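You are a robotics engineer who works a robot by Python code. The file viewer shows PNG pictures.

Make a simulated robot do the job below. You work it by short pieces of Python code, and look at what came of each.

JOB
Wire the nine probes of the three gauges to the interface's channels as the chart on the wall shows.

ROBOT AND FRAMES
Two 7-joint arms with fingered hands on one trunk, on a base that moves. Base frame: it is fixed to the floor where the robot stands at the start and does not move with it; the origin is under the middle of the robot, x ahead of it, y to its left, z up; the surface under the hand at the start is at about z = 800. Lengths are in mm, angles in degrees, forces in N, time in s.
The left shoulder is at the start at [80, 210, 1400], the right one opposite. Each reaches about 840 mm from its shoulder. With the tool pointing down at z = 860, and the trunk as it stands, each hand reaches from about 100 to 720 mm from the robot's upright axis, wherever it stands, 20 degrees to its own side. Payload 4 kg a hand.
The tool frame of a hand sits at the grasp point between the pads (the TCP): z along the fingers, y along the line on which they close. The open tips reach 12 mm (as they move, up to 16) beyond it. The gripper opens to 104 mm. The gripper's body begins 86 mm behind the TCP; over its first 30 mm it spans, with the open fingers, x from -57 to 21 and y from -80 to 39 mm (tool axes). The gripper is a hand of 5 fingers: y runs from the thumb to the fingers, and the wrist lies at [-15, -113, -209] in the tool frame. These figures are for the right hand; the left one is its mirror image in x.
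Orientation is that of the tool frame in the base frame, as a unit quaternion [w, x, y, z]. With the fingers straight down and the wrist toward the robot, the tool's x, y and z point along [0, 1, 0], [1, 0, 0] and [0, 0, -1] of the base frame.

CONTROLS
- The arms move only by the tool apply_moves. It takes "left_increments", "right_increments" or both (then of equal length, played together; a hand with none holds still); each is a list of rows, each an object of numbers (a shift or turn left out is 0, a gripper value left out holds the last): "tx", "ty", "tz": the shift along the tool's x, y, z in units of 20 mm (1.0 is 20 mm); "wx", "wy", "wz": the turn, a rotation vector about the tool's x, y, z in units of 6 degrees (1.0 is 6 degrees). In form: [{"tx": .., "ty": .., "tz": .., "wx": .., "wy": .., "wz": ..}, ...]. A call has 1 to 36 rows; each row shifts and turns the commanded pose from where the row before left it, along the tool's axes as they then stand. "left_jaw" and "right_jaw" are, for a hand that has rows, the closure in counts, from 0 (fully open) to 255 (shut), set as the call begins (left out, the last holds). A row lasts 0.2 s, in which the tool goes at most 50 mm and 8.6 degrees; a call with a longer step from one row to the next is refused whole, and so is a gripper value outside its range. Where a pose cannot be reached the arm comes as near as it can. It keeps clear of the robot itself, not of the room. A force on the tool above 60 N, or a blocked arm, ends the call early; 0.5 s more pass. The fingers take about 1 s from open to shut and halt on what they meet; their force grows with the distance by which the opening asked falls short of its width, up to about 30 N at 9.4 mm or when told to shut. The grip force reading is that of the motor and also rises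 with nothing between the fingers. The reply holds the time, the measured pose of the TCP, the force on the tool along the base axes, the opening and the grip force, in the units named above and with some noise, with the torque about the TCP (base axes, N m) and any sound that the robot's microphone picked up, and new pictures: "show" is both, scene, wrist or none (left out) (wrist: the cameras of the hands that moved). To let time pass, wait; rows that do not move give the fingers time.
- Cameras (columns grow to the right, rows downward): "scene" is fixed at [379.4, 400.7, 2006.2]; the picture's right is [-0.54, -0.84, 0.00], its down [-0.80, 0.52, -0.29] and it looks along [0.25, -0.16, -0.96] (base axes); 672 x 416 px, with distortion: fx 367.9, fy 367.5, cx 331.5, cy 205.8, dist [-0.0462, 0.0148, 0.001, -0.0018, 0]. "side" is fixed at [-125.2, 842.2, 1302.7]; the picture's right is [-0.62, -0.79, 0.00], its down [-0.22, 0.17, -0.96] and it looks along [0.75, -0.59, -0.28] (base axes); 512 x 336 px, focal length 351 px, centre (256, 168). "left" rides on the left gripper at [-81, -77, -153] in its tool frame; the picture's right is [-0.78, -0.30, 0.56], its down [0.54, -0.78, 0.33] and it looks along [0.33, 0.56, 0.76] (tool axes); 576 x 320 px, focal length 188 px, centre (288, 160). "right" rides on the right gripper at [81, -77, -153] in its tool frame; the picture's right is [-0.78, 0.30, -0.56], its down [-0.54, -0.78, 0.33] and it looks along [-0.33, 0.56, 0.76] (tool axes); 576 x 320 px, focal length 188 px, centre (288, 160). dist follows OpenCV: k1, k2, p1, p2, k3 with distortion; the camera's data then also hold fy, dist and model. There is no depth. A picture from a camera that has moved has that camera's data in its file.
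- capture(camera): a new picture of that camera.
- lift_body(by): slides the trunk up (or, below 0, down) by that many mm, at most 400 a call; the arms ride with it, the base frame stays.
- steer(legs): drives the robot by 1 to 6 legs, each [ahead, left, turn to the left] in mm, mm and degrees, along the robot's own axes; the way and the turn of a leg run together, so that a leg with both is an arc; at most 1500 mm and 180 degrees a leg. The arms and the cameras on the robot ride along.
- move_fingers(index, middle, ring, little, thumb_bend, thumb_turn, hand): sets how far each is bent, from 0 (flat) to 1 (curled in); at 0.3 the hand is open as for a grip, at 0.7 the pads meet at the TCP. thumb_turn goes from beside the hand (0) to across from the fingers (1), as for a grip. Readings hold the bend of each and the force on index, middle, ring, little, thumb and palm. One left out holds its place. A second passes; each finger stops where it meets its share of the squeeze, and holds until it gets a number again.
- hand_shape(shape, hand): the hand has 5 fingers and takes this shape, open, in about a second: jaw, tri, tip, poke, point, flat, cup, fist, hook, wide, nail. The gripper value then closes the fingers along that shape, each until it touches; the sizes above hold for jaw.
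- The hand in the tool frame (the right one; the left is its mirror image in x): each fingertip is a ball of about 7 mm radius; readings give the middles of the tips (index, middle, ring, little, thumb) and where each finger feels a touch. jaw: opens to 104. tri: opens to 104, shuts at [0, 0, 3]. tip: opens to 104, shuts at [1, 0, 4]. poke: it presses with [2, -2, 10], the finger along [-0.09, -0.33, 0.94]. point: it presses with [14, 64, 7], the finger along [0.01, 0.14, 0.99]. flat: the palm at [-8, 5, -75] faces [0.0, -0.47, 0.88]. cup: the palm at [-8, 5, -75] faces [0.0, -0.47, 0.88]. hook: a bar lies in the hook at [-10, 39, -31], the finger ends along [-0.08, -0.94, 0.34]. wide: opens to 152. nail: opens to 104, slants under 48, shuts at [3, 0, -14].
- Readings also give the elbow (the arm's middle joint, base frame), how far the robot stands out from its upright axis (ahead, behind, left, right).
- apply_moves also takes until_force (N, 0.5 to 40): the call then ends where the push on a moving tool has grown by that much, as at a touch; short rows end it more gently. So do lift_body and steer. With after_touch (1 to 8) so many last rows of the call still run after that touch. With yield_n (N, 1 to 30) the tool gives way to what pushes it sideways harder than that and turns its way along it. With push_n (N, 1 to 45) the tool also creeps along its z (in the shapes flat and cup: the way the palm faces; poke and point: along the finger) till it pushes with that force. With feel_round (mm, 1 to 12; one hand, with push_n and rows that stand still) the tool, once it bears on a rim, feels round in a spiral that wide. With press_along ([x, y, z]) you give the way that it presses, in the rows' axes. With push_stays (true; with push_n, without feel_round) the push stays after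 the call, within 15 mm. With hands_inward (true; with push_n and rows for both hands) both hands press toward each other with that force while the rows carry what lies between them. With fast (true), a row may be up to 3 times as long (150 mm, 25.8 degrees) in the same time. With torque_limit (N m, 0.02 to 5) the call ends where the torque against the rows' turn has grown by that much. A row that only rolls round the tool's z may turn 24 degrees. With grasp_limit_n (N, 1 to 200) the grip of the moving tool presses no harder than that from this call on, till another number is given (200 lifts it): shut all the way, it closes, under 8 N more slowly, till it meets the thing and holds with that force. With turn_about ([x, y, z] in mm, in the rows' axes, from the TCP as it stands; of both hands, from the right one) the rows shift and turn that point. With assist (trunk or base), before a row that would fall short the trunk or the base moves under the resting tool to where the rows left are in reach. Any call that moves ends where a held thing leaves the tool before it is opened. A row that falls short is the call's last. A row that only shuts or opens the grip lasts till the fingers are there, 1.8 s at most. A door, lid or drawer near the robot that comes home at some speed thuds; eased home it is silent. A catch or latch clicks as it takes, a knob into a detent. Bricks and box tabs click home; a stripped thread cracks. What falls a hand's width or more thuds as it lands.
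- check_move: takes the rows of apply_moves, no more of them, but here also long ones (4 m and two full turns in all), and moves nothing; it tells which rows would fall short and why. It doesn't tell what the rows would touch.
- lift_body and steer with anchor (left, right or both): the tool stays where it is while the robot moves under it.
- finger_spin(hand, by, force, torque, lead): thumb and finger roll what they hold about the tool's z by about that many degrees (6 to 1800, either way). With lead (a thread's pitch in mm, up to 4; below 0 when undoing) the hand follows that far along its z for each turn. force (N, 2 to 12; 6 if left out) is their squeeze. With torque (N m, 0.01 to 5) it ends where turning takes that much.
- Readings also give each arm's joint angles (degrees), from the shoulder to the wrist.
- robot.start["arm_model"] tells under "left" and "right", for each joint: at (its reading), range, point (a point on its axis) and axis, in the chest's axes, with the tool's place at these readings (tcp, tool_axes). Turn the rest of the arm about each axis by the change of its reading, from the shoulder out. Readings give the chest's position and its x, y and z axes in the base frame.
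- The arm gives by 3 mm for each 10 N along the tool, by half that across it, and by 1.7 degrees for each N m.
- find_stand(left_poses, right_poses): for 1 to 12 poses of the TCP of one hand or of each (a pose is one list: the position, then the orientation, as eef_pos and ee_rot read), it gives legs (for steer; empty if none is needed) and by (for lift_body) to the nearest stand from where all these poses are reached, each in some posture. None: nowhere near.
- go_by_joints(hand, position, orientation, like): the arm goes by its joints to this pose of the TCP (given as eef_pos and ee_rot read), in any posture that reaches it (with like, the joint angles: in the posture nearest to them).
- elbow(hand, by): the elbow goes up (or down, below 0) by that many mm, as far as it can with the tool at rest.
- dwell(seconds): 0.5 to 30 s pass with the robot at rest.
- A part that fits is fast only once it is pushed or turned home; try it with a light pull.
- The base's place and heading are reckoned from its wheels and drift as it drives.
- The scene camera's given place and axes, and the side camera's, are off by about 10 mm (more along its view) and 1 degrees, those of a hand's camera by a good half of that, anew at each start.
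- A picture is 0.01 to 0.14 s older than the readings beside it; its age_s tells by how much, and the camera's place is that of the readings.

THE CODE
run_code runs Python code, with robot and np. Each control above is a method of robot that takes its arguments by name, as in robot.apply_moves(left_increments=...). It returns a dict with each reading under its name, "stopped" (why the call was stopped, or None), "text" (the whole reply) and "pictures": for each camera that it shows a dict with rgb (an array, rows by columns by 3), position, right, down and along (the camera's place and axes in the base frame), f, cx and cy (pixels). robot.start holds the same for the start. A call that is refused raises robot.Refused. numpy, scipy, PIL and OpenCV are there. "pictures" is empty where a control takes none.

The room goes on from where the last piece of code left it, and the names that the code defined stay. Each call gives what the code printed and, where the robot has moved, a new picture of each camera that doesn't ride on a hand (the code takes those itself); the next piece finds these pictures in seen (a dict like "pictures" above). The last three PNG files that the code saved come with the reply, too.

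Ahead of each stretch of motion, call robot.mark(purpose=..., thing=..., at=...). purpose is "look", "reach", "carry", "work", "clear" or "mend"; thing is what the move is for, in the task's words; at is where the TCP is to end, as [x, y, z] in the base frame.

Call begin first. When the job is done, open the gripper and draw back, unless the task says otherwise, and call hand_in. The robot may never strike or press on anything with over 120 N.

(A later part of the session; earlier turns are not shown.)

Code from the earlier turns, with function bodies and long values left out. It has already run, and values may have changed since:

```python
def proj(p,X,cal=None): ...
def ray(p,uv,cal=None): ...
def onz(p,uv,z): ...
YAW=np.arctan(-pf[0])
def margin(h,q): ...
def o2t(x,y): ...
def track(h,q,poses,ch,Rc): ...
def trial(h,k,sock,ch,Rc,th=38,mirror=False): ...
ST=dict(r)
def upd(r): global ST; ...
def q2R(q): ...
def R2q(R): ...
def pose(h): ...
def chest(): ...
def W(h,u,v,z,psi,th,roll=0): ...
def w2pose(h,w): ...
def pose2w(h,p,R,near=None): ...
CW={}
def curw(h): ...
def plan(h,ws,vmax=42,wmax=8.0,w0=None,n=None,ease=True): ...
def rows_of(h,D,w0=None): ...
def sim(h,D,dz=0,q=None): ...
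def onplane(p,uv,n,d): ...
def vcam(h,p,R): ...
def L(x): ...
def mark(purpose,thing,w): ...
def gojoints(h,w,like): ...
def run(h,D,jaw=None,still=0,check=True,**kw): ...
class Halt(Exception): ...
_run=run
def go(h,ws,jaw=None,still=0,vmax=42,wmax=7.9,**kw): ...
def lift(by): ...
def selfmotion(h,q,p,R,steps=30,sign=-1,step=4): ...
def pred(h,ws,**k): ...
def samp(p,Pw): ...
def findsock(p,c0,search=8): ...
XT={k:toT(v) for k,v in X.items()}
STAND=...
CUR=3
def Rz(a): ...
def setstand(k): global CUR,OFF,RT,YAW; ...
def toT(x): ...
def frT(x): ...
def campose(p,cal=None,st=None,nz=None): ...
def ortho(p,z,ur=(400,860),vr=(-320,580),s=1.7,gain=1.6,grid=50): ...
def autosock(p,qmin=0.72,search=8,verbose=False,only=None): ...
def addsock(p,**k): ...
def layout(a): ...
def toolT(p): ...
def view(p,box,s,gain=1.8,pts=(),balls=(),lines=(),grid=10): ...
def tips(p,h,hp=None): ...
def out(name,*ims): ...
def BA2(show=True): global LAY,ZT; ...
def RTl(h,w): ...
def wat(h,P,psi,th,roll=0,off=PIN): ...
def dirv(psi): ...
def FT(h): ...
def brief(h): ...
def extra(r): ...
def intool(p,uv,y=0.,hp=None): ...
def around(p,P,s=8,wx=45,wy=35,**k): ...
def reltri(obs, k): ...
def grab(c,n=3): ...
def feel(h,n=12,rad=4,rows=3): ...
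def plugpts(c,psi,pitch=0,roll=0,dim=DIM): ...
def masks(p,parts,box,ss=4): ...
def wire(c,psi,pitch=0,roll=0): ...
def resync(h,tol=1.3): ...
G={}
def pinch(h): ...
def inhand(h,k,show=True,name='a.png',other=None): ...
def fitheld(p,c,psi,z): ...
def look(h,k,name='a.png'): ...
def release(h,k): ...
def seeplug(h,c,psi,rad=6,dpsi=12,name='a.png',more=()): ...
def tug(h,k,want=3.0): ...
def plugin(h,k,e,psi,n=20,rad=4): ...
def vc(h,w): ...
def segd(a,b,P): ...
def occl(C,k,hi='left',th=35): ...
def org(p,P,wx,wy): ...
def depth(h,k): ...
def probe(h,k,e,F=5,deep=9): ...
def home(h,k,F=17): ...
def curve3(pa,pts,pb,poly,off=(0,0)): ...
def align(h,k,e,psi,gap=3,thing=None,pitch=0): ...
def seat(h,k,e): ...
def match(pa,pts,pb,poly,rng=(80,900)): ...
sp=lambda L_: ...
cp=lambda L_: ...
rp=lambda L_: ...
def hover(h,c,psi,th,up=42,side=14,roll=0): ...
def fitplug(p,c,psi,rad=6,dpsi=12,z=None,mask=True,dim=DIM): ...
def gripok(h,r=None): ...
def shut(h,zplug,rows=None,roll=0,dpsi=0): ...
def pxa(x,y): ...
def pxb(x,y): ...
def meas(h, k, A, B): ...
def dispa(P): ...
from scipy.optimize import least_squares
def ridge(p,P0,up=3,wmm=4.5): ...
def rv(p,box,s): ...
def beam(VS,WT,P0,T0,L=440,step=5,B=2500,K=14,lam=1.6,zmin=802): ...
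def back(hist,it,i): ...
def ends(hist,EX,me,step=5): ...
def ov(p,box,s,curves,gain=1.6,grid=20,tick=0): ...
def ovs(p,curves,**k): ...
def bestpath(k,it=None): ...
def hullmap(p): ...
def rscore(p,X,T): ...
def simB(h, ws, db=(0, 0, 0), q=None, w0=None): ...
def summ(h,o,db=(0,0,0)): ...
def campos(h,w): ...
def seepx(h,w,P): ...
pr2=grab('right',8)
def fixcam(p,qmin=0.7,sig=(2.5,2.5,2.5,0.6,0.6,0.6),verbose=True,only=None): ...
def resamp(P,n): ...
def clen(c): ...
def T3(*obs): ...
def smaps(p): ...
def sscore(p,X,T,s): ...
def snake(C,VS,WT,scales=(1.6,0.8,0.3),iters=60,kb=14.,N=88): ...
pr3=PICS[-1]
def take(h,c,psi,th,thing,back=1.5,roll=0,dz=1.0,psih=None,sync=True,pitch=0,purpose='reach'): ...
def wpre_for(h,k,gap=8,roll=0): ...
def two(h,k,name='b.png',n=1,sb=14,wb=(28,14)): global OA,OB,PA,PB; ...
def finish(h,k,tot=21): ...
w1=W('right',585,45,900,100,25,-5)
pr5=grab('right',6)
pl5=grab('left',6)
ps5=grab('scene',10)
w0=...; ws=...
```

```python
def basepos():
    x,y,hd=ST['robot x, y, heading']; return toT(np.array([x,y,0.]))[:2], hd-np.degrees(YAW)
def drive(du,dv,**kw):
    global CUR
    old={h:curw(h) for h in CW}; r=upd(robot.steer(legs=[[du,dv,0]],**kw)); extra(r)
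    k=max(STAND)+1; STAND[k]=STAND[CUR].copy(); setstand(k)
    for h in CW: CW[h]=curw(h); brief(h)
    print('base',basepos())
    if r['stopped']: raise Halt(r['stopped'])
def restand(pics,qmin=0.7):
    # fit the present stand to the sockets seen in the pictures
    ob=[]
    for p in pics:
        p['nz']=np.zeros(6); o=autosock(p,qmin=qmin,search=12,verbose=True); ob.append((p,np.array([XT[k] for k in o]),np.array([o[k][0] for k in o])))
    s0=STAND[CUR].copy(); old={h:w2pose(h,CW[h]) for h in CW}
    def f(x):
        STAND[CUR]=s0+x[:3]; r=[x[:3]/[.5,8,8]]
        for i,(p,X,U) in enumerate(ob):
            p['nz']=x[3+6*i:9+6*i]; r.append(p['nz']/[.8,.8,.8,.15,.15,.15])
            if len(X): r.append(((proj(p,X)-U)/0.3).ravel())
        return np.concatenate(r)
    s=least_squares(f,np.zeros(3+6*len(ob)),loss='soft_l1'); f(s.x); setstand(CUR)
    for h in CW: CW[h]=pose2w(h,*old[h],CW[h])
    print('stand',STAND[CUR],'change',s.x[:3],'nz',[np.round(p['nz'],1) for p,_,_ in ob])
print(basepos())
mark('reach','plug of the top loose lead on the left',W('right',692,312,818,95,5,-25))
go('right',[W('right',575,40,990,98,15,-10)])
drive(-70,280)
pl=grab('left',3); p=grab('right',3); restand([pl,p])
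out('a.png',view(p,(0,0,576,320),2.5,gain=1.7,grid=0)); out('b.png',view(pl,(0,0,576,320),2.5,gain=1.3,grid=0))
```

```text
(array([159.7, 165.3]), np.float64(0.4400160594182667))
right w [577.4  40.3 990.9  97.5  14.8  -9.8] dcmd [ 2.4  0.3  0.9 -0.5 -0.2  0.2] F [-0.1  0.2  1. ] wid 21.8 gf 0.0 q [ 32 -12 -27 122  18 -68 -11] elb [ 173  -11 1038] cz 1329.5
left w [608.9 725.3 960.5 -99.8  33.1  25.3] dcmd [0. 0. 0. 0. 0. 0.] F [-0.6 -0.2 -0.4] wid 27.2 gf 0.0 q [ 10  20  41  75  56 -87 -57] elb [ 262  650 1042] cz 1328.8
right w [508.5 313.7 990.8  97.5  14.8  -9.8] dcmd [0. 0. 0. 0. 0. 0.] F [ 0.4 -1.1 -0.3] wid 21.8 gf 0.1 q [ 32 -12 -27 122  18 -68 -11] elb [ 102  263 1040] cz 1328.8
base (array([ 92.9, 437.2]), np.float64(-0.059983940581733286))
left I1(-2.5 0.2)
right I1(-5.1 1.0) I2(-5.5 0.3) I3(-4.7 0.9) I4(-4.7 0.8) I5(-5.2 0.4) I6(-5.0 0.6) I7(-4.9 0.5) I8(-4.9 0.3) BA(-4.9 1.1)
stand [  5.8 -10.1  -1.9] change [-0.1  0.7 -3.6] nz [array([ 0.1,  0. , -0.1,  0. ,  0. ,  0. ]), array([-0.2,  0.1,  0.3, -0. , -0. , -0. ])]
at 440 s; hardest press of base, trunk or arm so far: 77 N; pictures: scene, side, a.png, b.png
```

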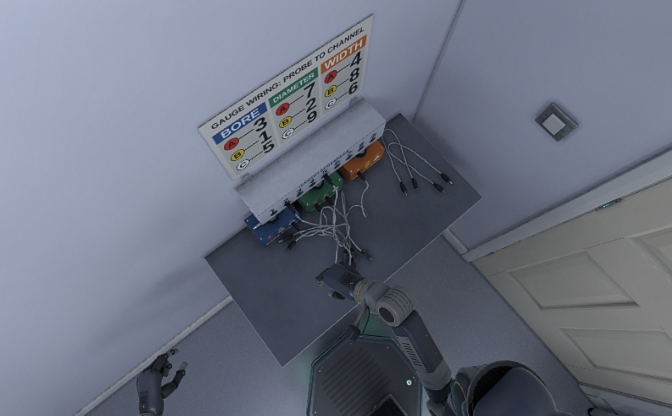

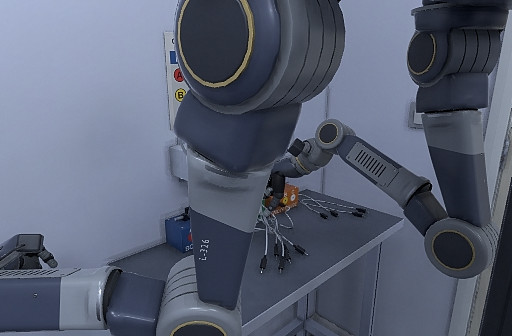

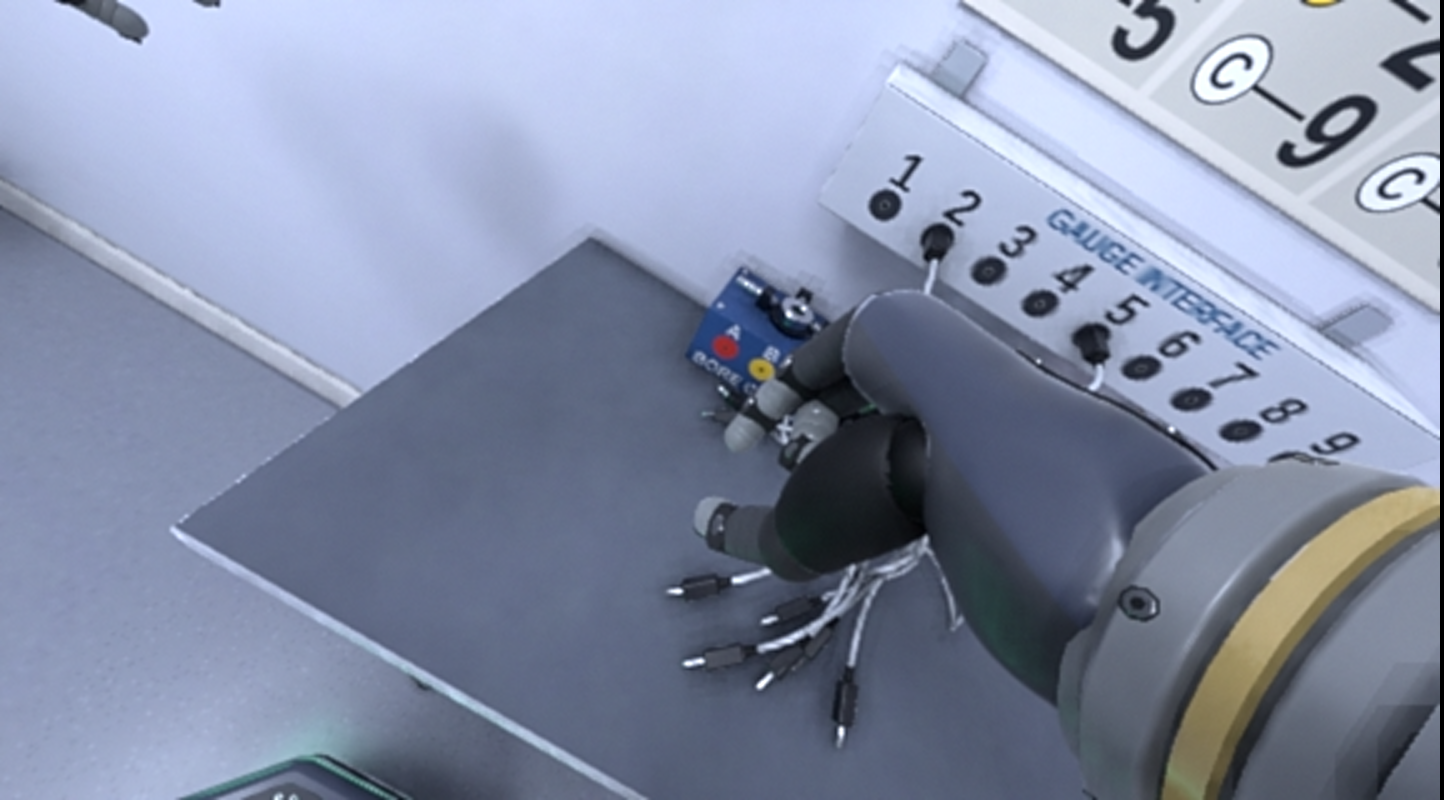

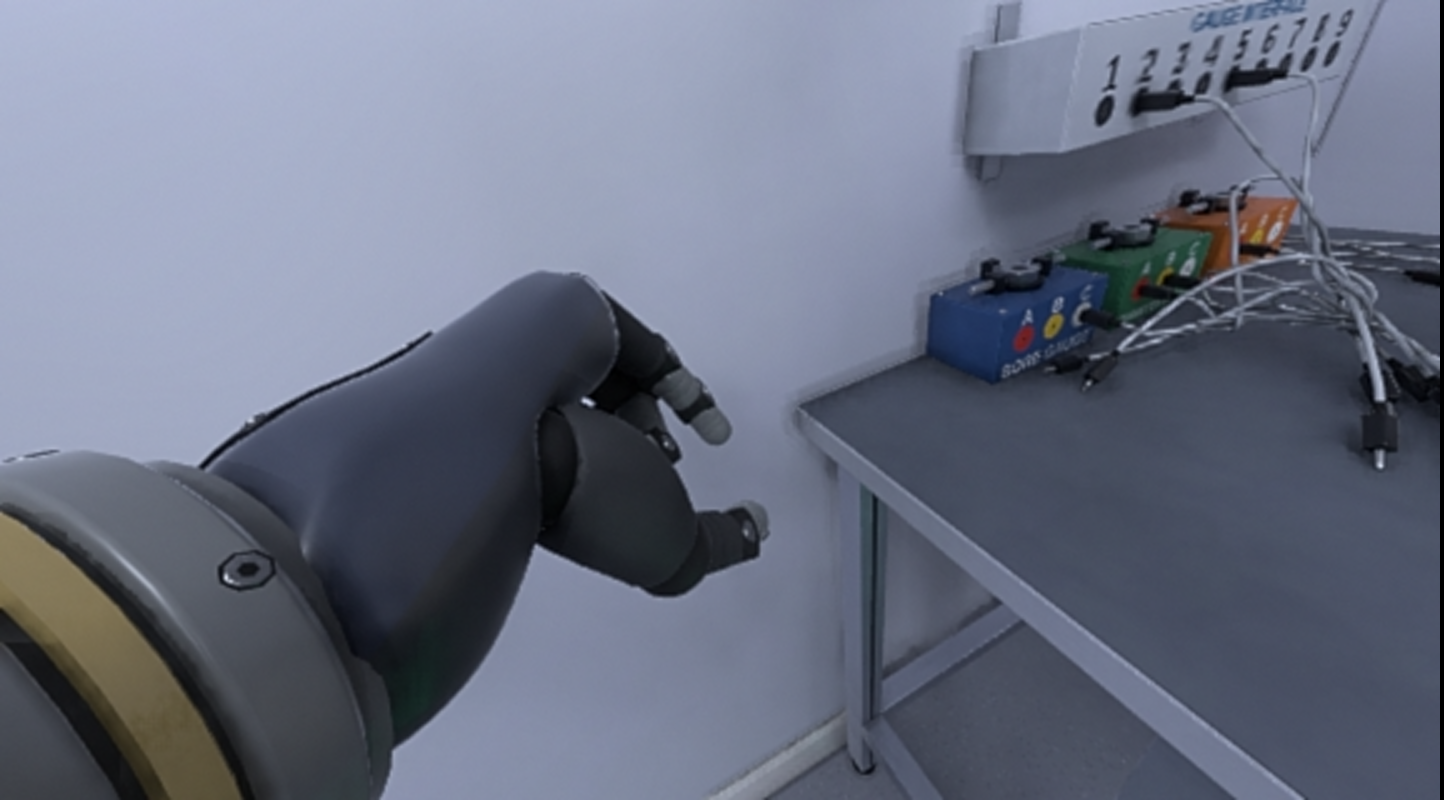

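```python
def gw(h,a,threl,roll):
    # hand angles so that the plug axis a lies in the tool's x-z plane at threl
    a=np.array(a,float)/np.linalg.norm(a); s=1 if h=='right' else -1
    v=np.array([s*np.cos(np.radians(threl)),0,np.sin(np.radians(threl))]); ps0=np.degrees(np.arctan2(a[1],a[0])); pt=np.degrees(np.arcsin(a[2]))
    x=least_squares(lambda x:RTl(h,np.array([0,0,0,x[0],x[1],roll]))@v-a,[ps0,threl+pt]).x
    x[0]+=360*np.round((CW[h][3]-x[0])/360); return x
def grasp3(h,ex,tp,threl,roll,back=1.5,dz=0.5):
    a=(tp-ex)/np.linalg.norm(tp-ex); c=(ex+tp)/2-a*1.75; x=gw(h,a,threl,roll); R=RTl(h,np.array([0,0,0,*x,roll])); up=np.cross(a,R[:,1]); up*=np.sign(up[2])
    return wat(h,c-a*back+up*dz,x[0],x[1],roll),c,a,up
def wire3(h,ex,tp,roll,threl=30):
    w,c,a,up=grasp3(h,ex,tp,threl,roll); y=np.cross(up,a); sq=[(1,1),(1,-1),(-1,-1),(-1,1),(1,1)]
    return [[c+a*s+6*(up*i+y*j) for i,j in sq] for s in(-13,13)]+[[c+a*s+6*(up*i+y*j) for s in(-13,13)] for i,j in sq[:4]]+[[c+a*13,c+a*27.5],[c-a*13,c-a*24]]
def take3(h,ex,tp,threl,roll,thing,back=1.5,dz=0.5,purpose='reach',way=None):
    resync(h,1.8); wg,c,a,up=grasp3(h,ex,tp,threl,roll,back,dz); w0=CW[h]; mark(purpose,thing,wg)
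    zt=-RTl(h,wg)[:,2] if way is None else np.array(way,float); zt=zt/np.linalg.norm(zt); o=lambda d:wg+[*(zt*d),0,0,0]
    A=o(16); n=int(np.ceil(np.abs(A[3:]-w0[3:]).max()/15)); pre=[w0+(A-w0)*s for s in np.linspace(0,1,2*max(n,1)+1)[1:-1]]
    r=_run(h,np.array(pre+[A,o(8),o(3),wg]),until_force=4); e=curw(h)-wg
    if r['stopped']:
        print('touch at',e)
        if np.linalg.norm(e[:3])>3.5: raise Halt('early touch')
    rows=[]
    if np.linalg.norm(e[:3])>1.6 and not r['stopped']:
        d=-e*[1,1,1,0,0,0]; rows=rows_of(h,[CW[h]+d]); CW[h]=CW[h]+d; print('trim',d)
    shut(h,(c-a*back)[2],rows,roll,0); G[h].update(th=threl,back=back,dz=float(np.clip(G[h]['dz'],-2,3))); resync(h,1.8)
ex=np.array([693.1,292.6,829.5]); tp=T3((pl5,(363.3,230)),(ps5,(286.3,250.5))); print(np.linalg.norm(tp-ex))
wg,c,a,up=grasp3('right',ex,tp,38,-25,back=2.5); print(wg,c,a)
wh=wg.copy(); wh[:3]+=-RTl('right',wg)[:,2]*42-RTl('right',wg)[:,1]*10
ws=[W('right',600,325,930,wh[3],wh[4],-20),wh]; pred('right',ws)
go('right',ws)
p=grab('right',3); fixcam(p)
out('a.png',around(p,c,9,50,40,lines=wire3('right',ex,tp,-25),gain=2.6,grid=10),around(p,c,9,50,40,gain=2.6,grid=0))
```

```text
[695.5 334.3 798.2] [np.float64(0.1), np.float64(0.1)]
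52.16763442780124
[692.3 310.1 820.1 107.2  -3.4 -25. ] [694.2 312.  814.9] [ 0.   0.8 -0.6]
 pred right n 7 q [ 27.4   7.5 -34.4  73.6  25.5 -19.1 -27.3] err 0.0 minmargin 28 elb [ 186.9  211.  1029.4] elb vmin 211 elb zmin 1029 wrist [483.7 245.6 995.9]
right w [665.7 302.5 854.5 107.3  -3.5 -24.9] dcmd [-0.3 -2.   0.6  0.1 -0.1  0.1] F [-1.  -0.5 -0.6] wid 21.8 gf 0.0 q [ 27   7 -33  74  26 -20 -29] elb [ 189  210 1033] cz 1329.7
right 6 nz [ 0.6  0.7  1.4 -0.1  0.1  0.1] rms 0.1
at 442 s; hardest press of base, trunk or arm so far: 77 N; pictures: scene, side, a.png
```

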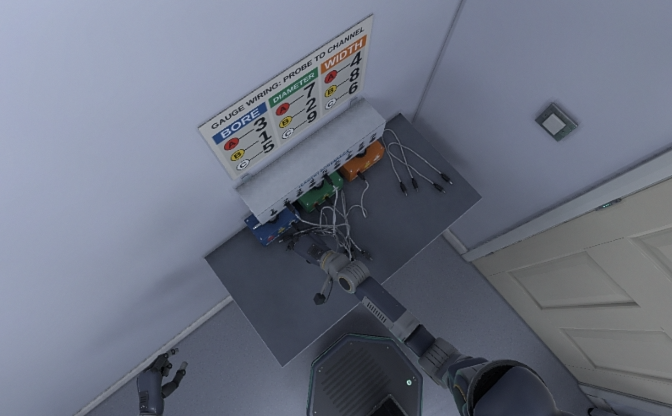

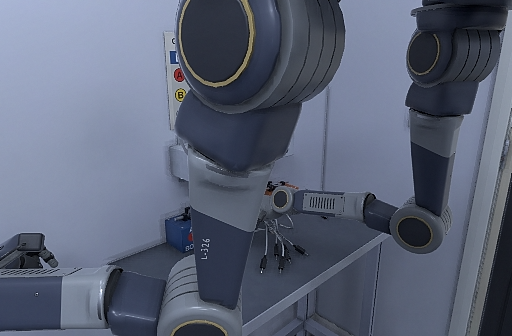

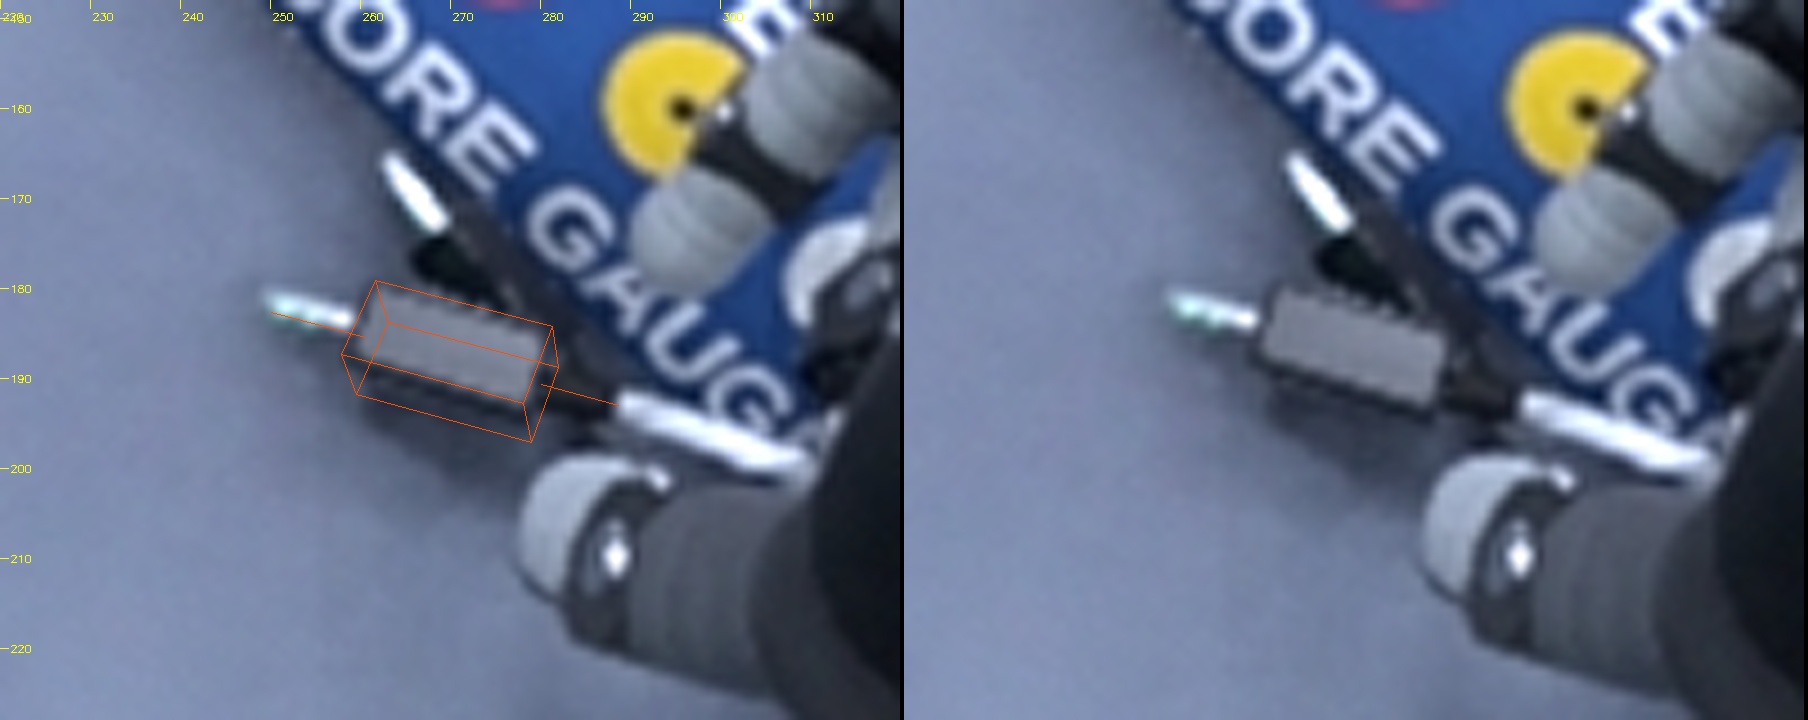

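```python
def handrel(p,X):
    # where a point given in the room frame lies for the hand that took picture p
    uv=proj(p,X)[0]; C,d=ray(p,uv); L=(X-C)@d; nz=p['nz']; p['nz']=np.zeros(6); C,d=ray(p,uv); p['nz']=nz; return C+L*d
ex=T3((p,(288.7,193)),(pl5,(384,206.5)),(ps5,(296.5,241.5)),(pr5,(190.7,99))); tp=T3((p,(249.3,181)),(pl5,(363.3,230)),(ps5,(286.3,250.5)))
ex,tp=handrel(p,ex),handrel(p,tp); print(ex,tp,np.linalg.norm(ex-tp))
take3('right',ex+[0,0,1],tp+[0,0,1.5],38,-21,'plug of the top loose lead on the left',back=3)
p=grab('right',1); t,R=toolT(p)
out('a.png',around(p,t,8,45,40,gain=2.6,grid=10))
```

```text
[693.2 292.7 829.4] [np.float64(0.2), np.float64(1.1), np.float64(0.5), np.float64(0.0)]
[694.9 335.3 799.9] [np.float64(0.9), np.float64(0.3), np.float64(0.3)]
[692.3 294.3 830.1] [694.  336.9 800.6] 51.80491278164296
right w [691.6 314.1 821.2 102.6   1.2 -20.9] dcmd [ 0.1  2.5 -1.9 -0.3  0.3  0.1] F [-1.1 -0.1  0.4] wid 21.8 gf 0.0 q [ 18  15 -30  62  20 -18 -12] elb [ 226  206 1036] cz 1329.7
trim [-0.1 -2.5  1.9  0.  -0.  -0. ]
grip 7.0 [27.8, 0.0, 0.0, 0.1, 27.8, 0.0] [[1.3, 7.0, 3.8], None, None, None, [0.2, -6.4, 1.8]] [-0.   0.6 -0.1]
{'th': 0.9809867907896935, 'dz': 0.4230855854833635, 'roll': -21, 'dpsi': 0} [692.2 312.7 819.7]
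at 446 s; hardest press of base, trunk or arm so far: 77 N; pictures: scene, side, a.png
```

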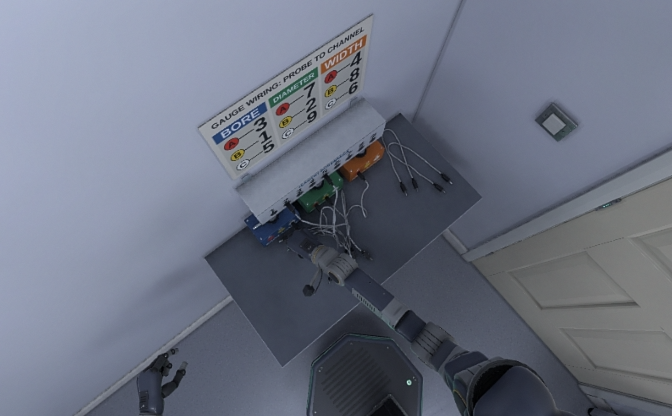

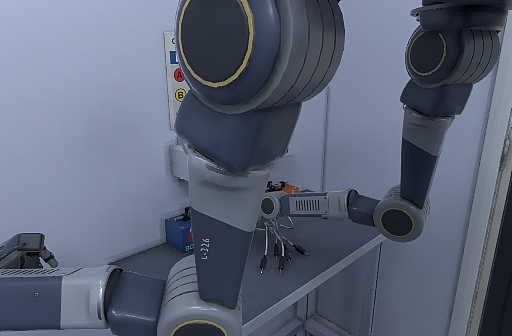

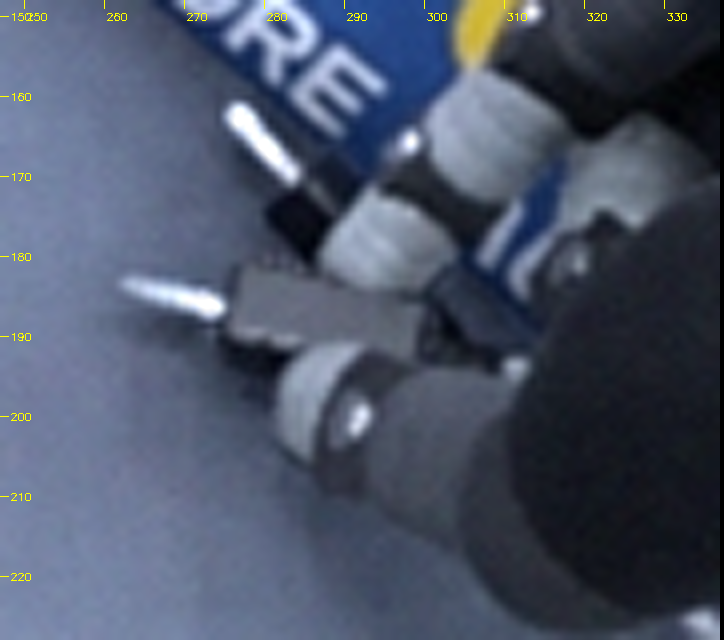

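```python
def gs(h):
    tc=ST[h+'_touch']; print('grip',gripok(h),tc[0],tc[4],ST[h+'_finger forces'][0],'F',FT(h))
ws=[W('right',672,330,858,102,18,-21),W('right',595,362,895,110,35,-20),W('right',505,350,900,126,38,-20),W('right',440,355,900,135,38,-20)]
pred('right',ws); mark('carry','top loose lead on the left, drawn out of the bunch',W('right',300,540,900,125,38,-20))
go('right',ws,vmax=30); gs('right')
pl=grab('left',1); ps=grab('scene',2)
out('a.png',view(pl,(400,20,576,240),5,gain=1.6,grid=0)); out('b.png',ortho(ps,815,ur=(380,790),vr=(0,450),s=2.6,gain=1.6))
```

```text
pred right n 10 q [ 52.1  -2.6 -31.1  84.   65.  -93.9 -61.8] err 0.0 minmargin 21 elb [ 145.8  248.2 1030.7] elb vmin 187 elb zmin 1029 wrist [ 426.3  142.5 1007.3]
right w [439.6 353.  900.4 135.3  37.8 -20.5] dcmd [-0.4 -2.   0.4  0.3 -0.2 -0.5] F [ 1.2 -0.3  0. ] wid 6.5 gf 29.8 q [ 53  -3 -31  84  65 -95 -62] elb [ 145  248 1031] cz 1330.2
grip True [1.0, 7.3, 4.4] [0.0, -5.5, 2.0] 27.5 F [ 1.2 -0.3  0. ]
at 449 s; hardest press of base, trunk or arm so far: 77 N; pictures: scene, side, a.png, b.png
```

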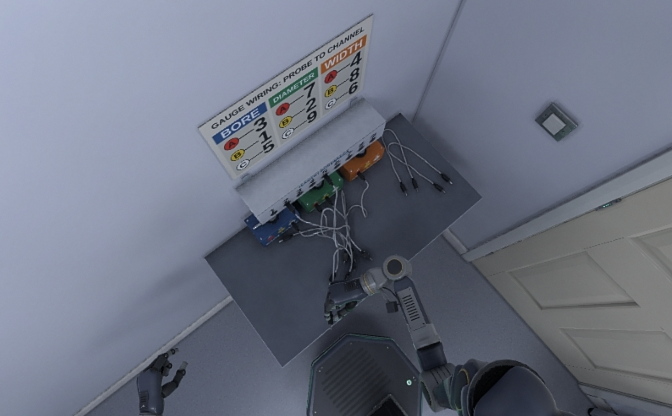

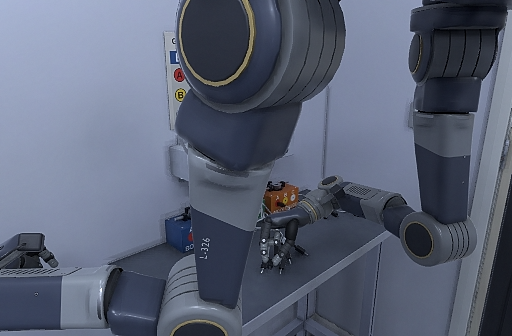

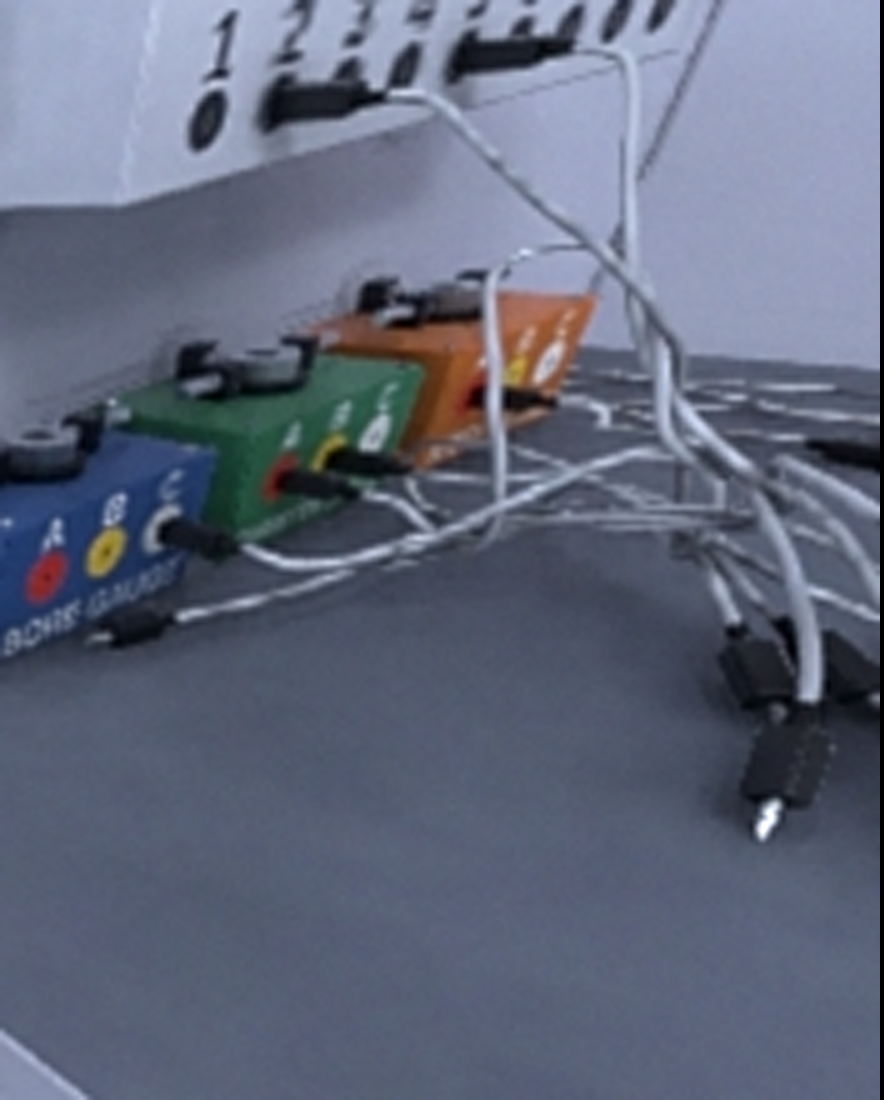

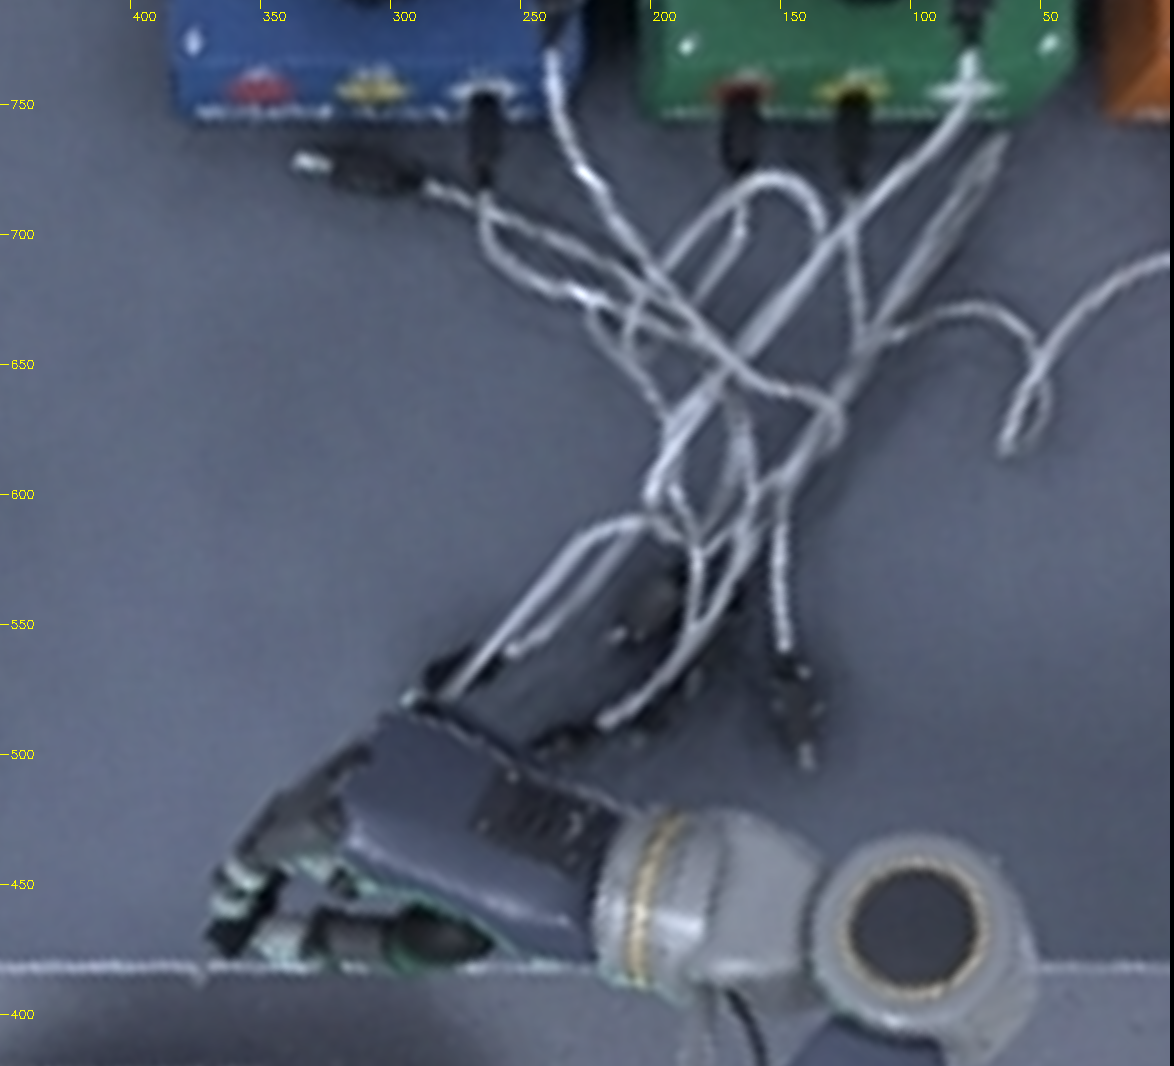

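```python
def pull(h,ws,F=4,step=12):
    D=plan(h,ws,vmax=step,wmax=4,ease=False); r=_run(h,D,until_force=F); gs(h); return r
def peek(ur=(380,790),vr=(0,560),s=2.2):
    global pl,ps
    pl=grab('left',1); ps=grab('scene',1)
    out('a.png',view(pl,(400,20,576,240),4,gain=1.6,grid=0),ortho(ps,815,ur=ur,vr=vr,s=s,gain=1.6))
r=pull('right',[W('right',350,440,900,135,38,-20)]); peek()
```

```text
right w [348.3 438.  901.3 135.3  37.9 -20.5] dcmd [-1.7 -2.   1.3  0.3 -0.1 -0.5] F [ 1.9 -0.9  0.3] wid 6.5 gf 29.7 q [ 52 -28 -26  99  53 -94 -71] elb [  68  347 1071] cz 1329.7
grip True [1.0, 7.1, 4.6] [0.6, -6.3, 2.6] 27.8 F [ 1.9 -0.9  0.3]
at 455 s; hardest press of base, trunk or arm so far: 77 N; pictures: scene, side, a.png
```

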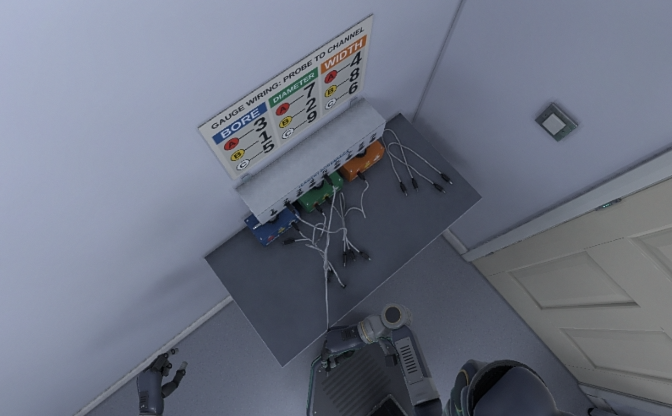

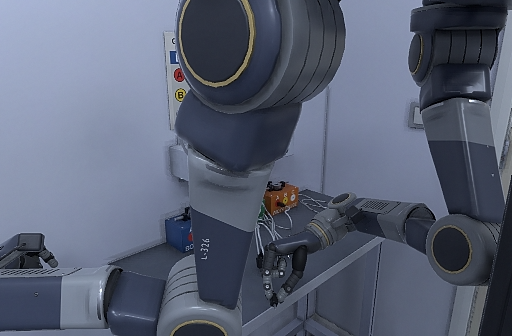

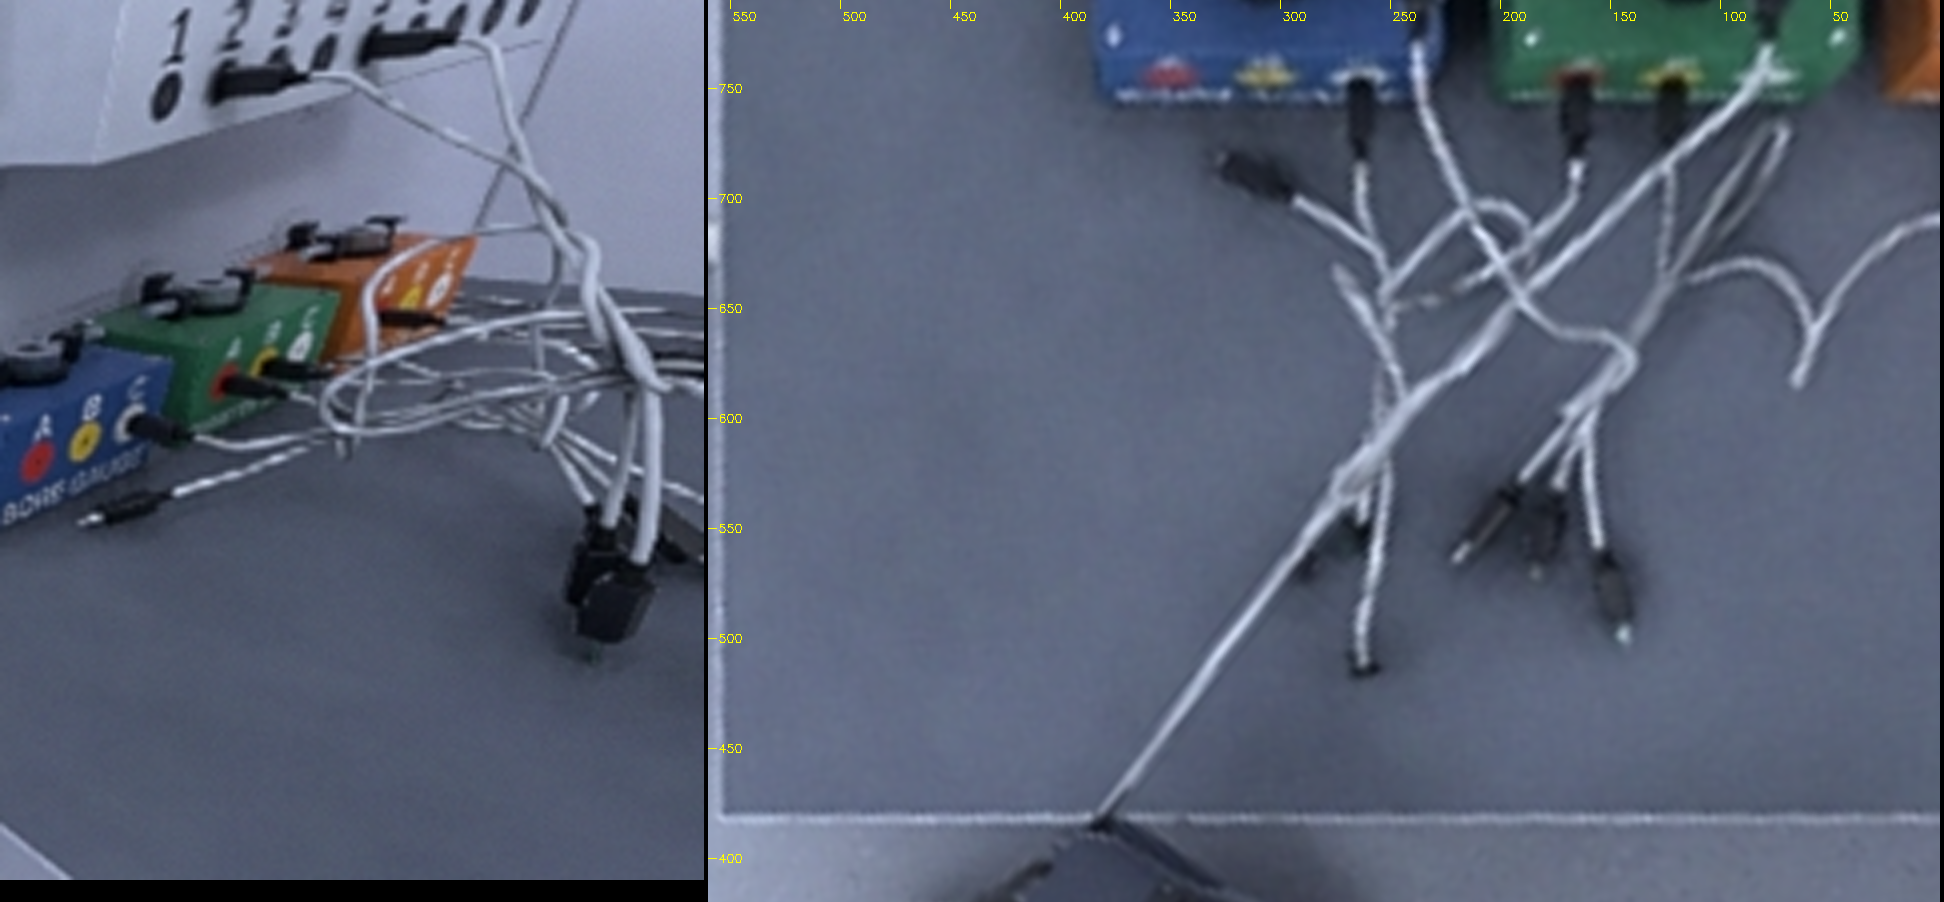

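```python
pl=grab('left',3); ps=grab('scene',3)
out('a.png',view(pl,(440,60,576,200),9,gain=1.7,grid=10)); out('b.png',view(ps,(275,195,375,310),11,gain=1.7,grid=10)); gs('right')
```

```text
grip True [1.0, 7.1, 4.6] [0.6, -6.3, 2.6] 27.8 F [ 1.9 -0.9  0.3]
at 455 s; hardest press of base, trunk or arm so far: 77 N; pictures: a.png, b.png
```

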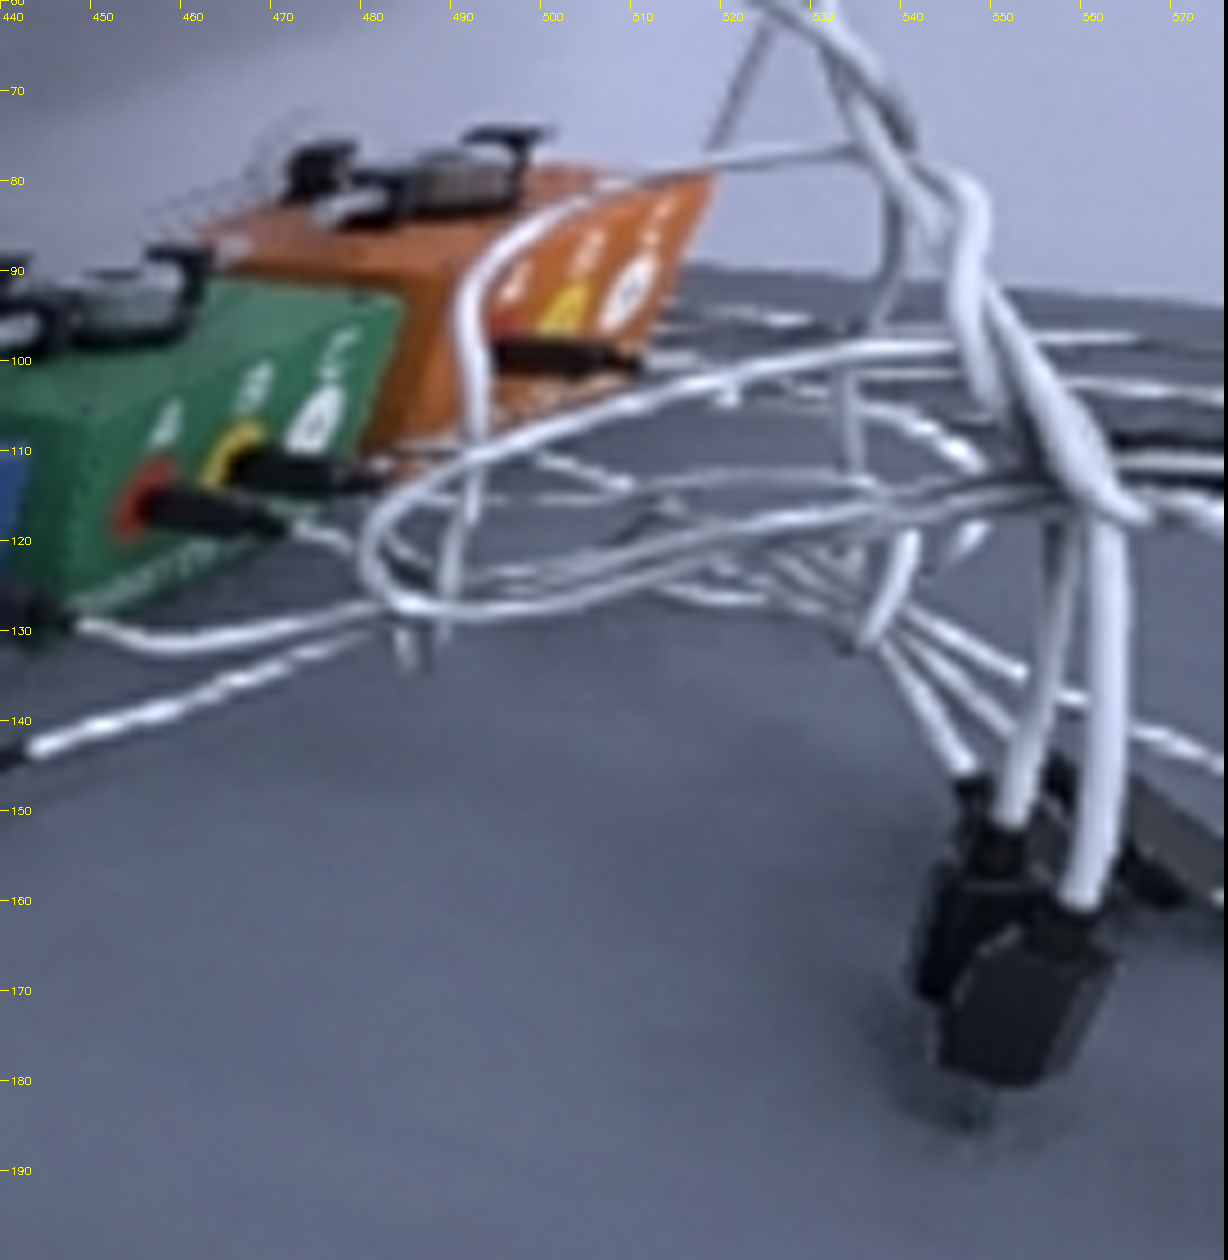

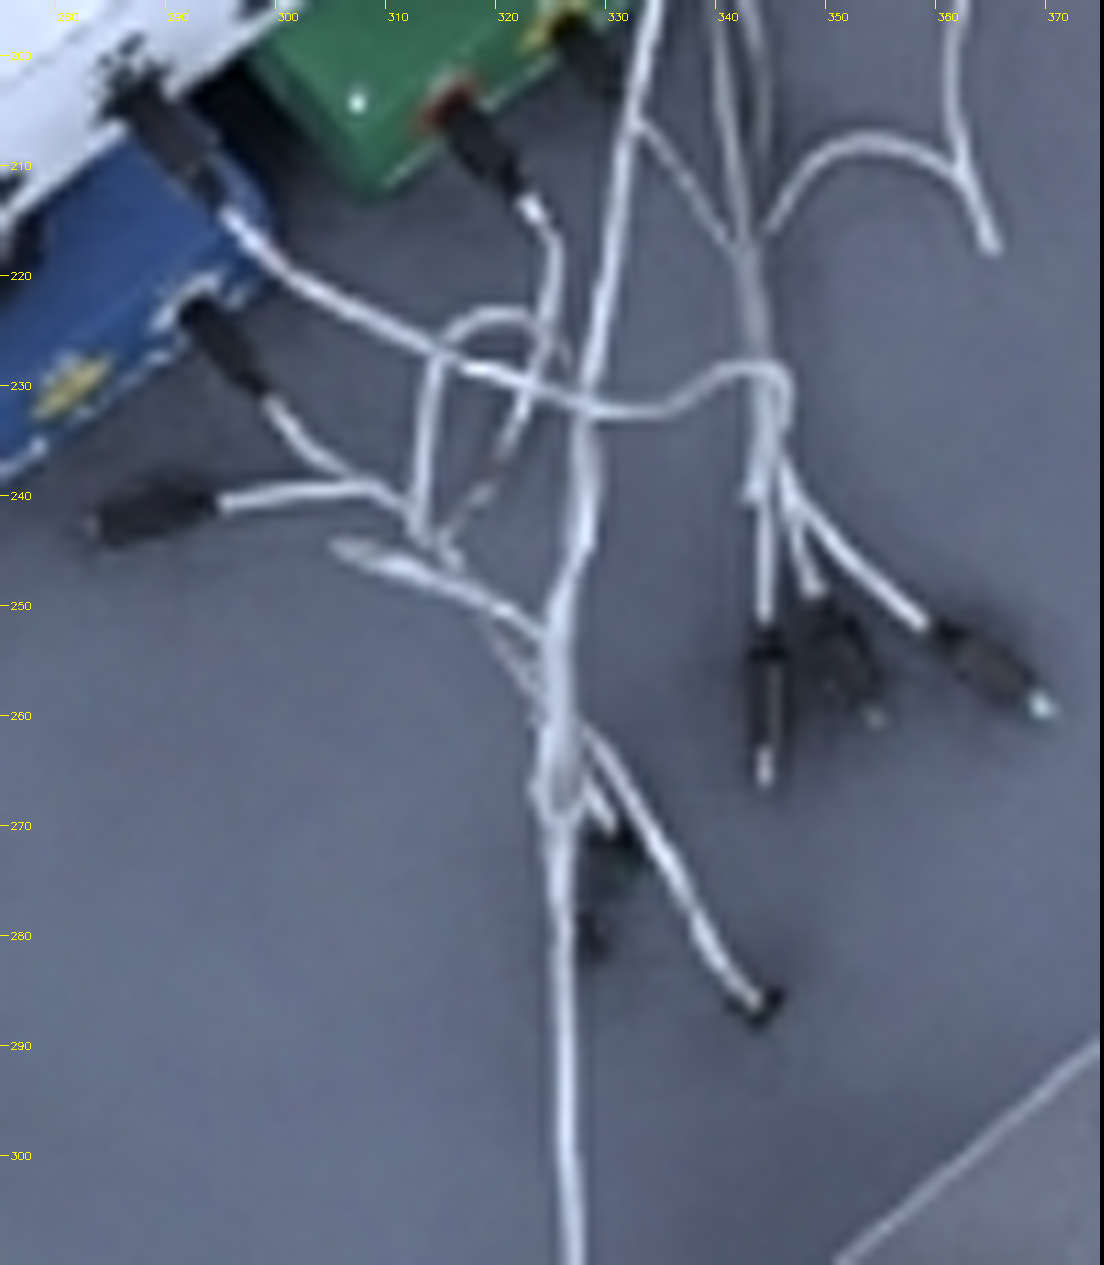

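```python
r=pull('right',[W('right',300,492,900,133,38,-20)],F=3,step=8); peek()
```

```text
> stopped in row 7 (right hand): the force on the tool changed by as much as was asked; the commanded pose now lies on the row's line, as far along as the tool got
right w [325.4 463.1 901.8 134.   37.8 -20.3] dcmd [0. 0. 0. 0. 0. 0.] F [ 2.6 -1.6  0.7] wid 6.9 gf 29.6 q [ 26 -30 -16 102  61 -79 -66] elb [  19  298 1079] cz 1329.7
grip True [0.5, 6.7, 3.9] [2.2, -5.8, 1.6] 28.8 F [ 2.6 -1.6  0.7]
at 458 s; hardest press of base, trunk or arm so far: 77 N; pictures: scene, side, a.png
```

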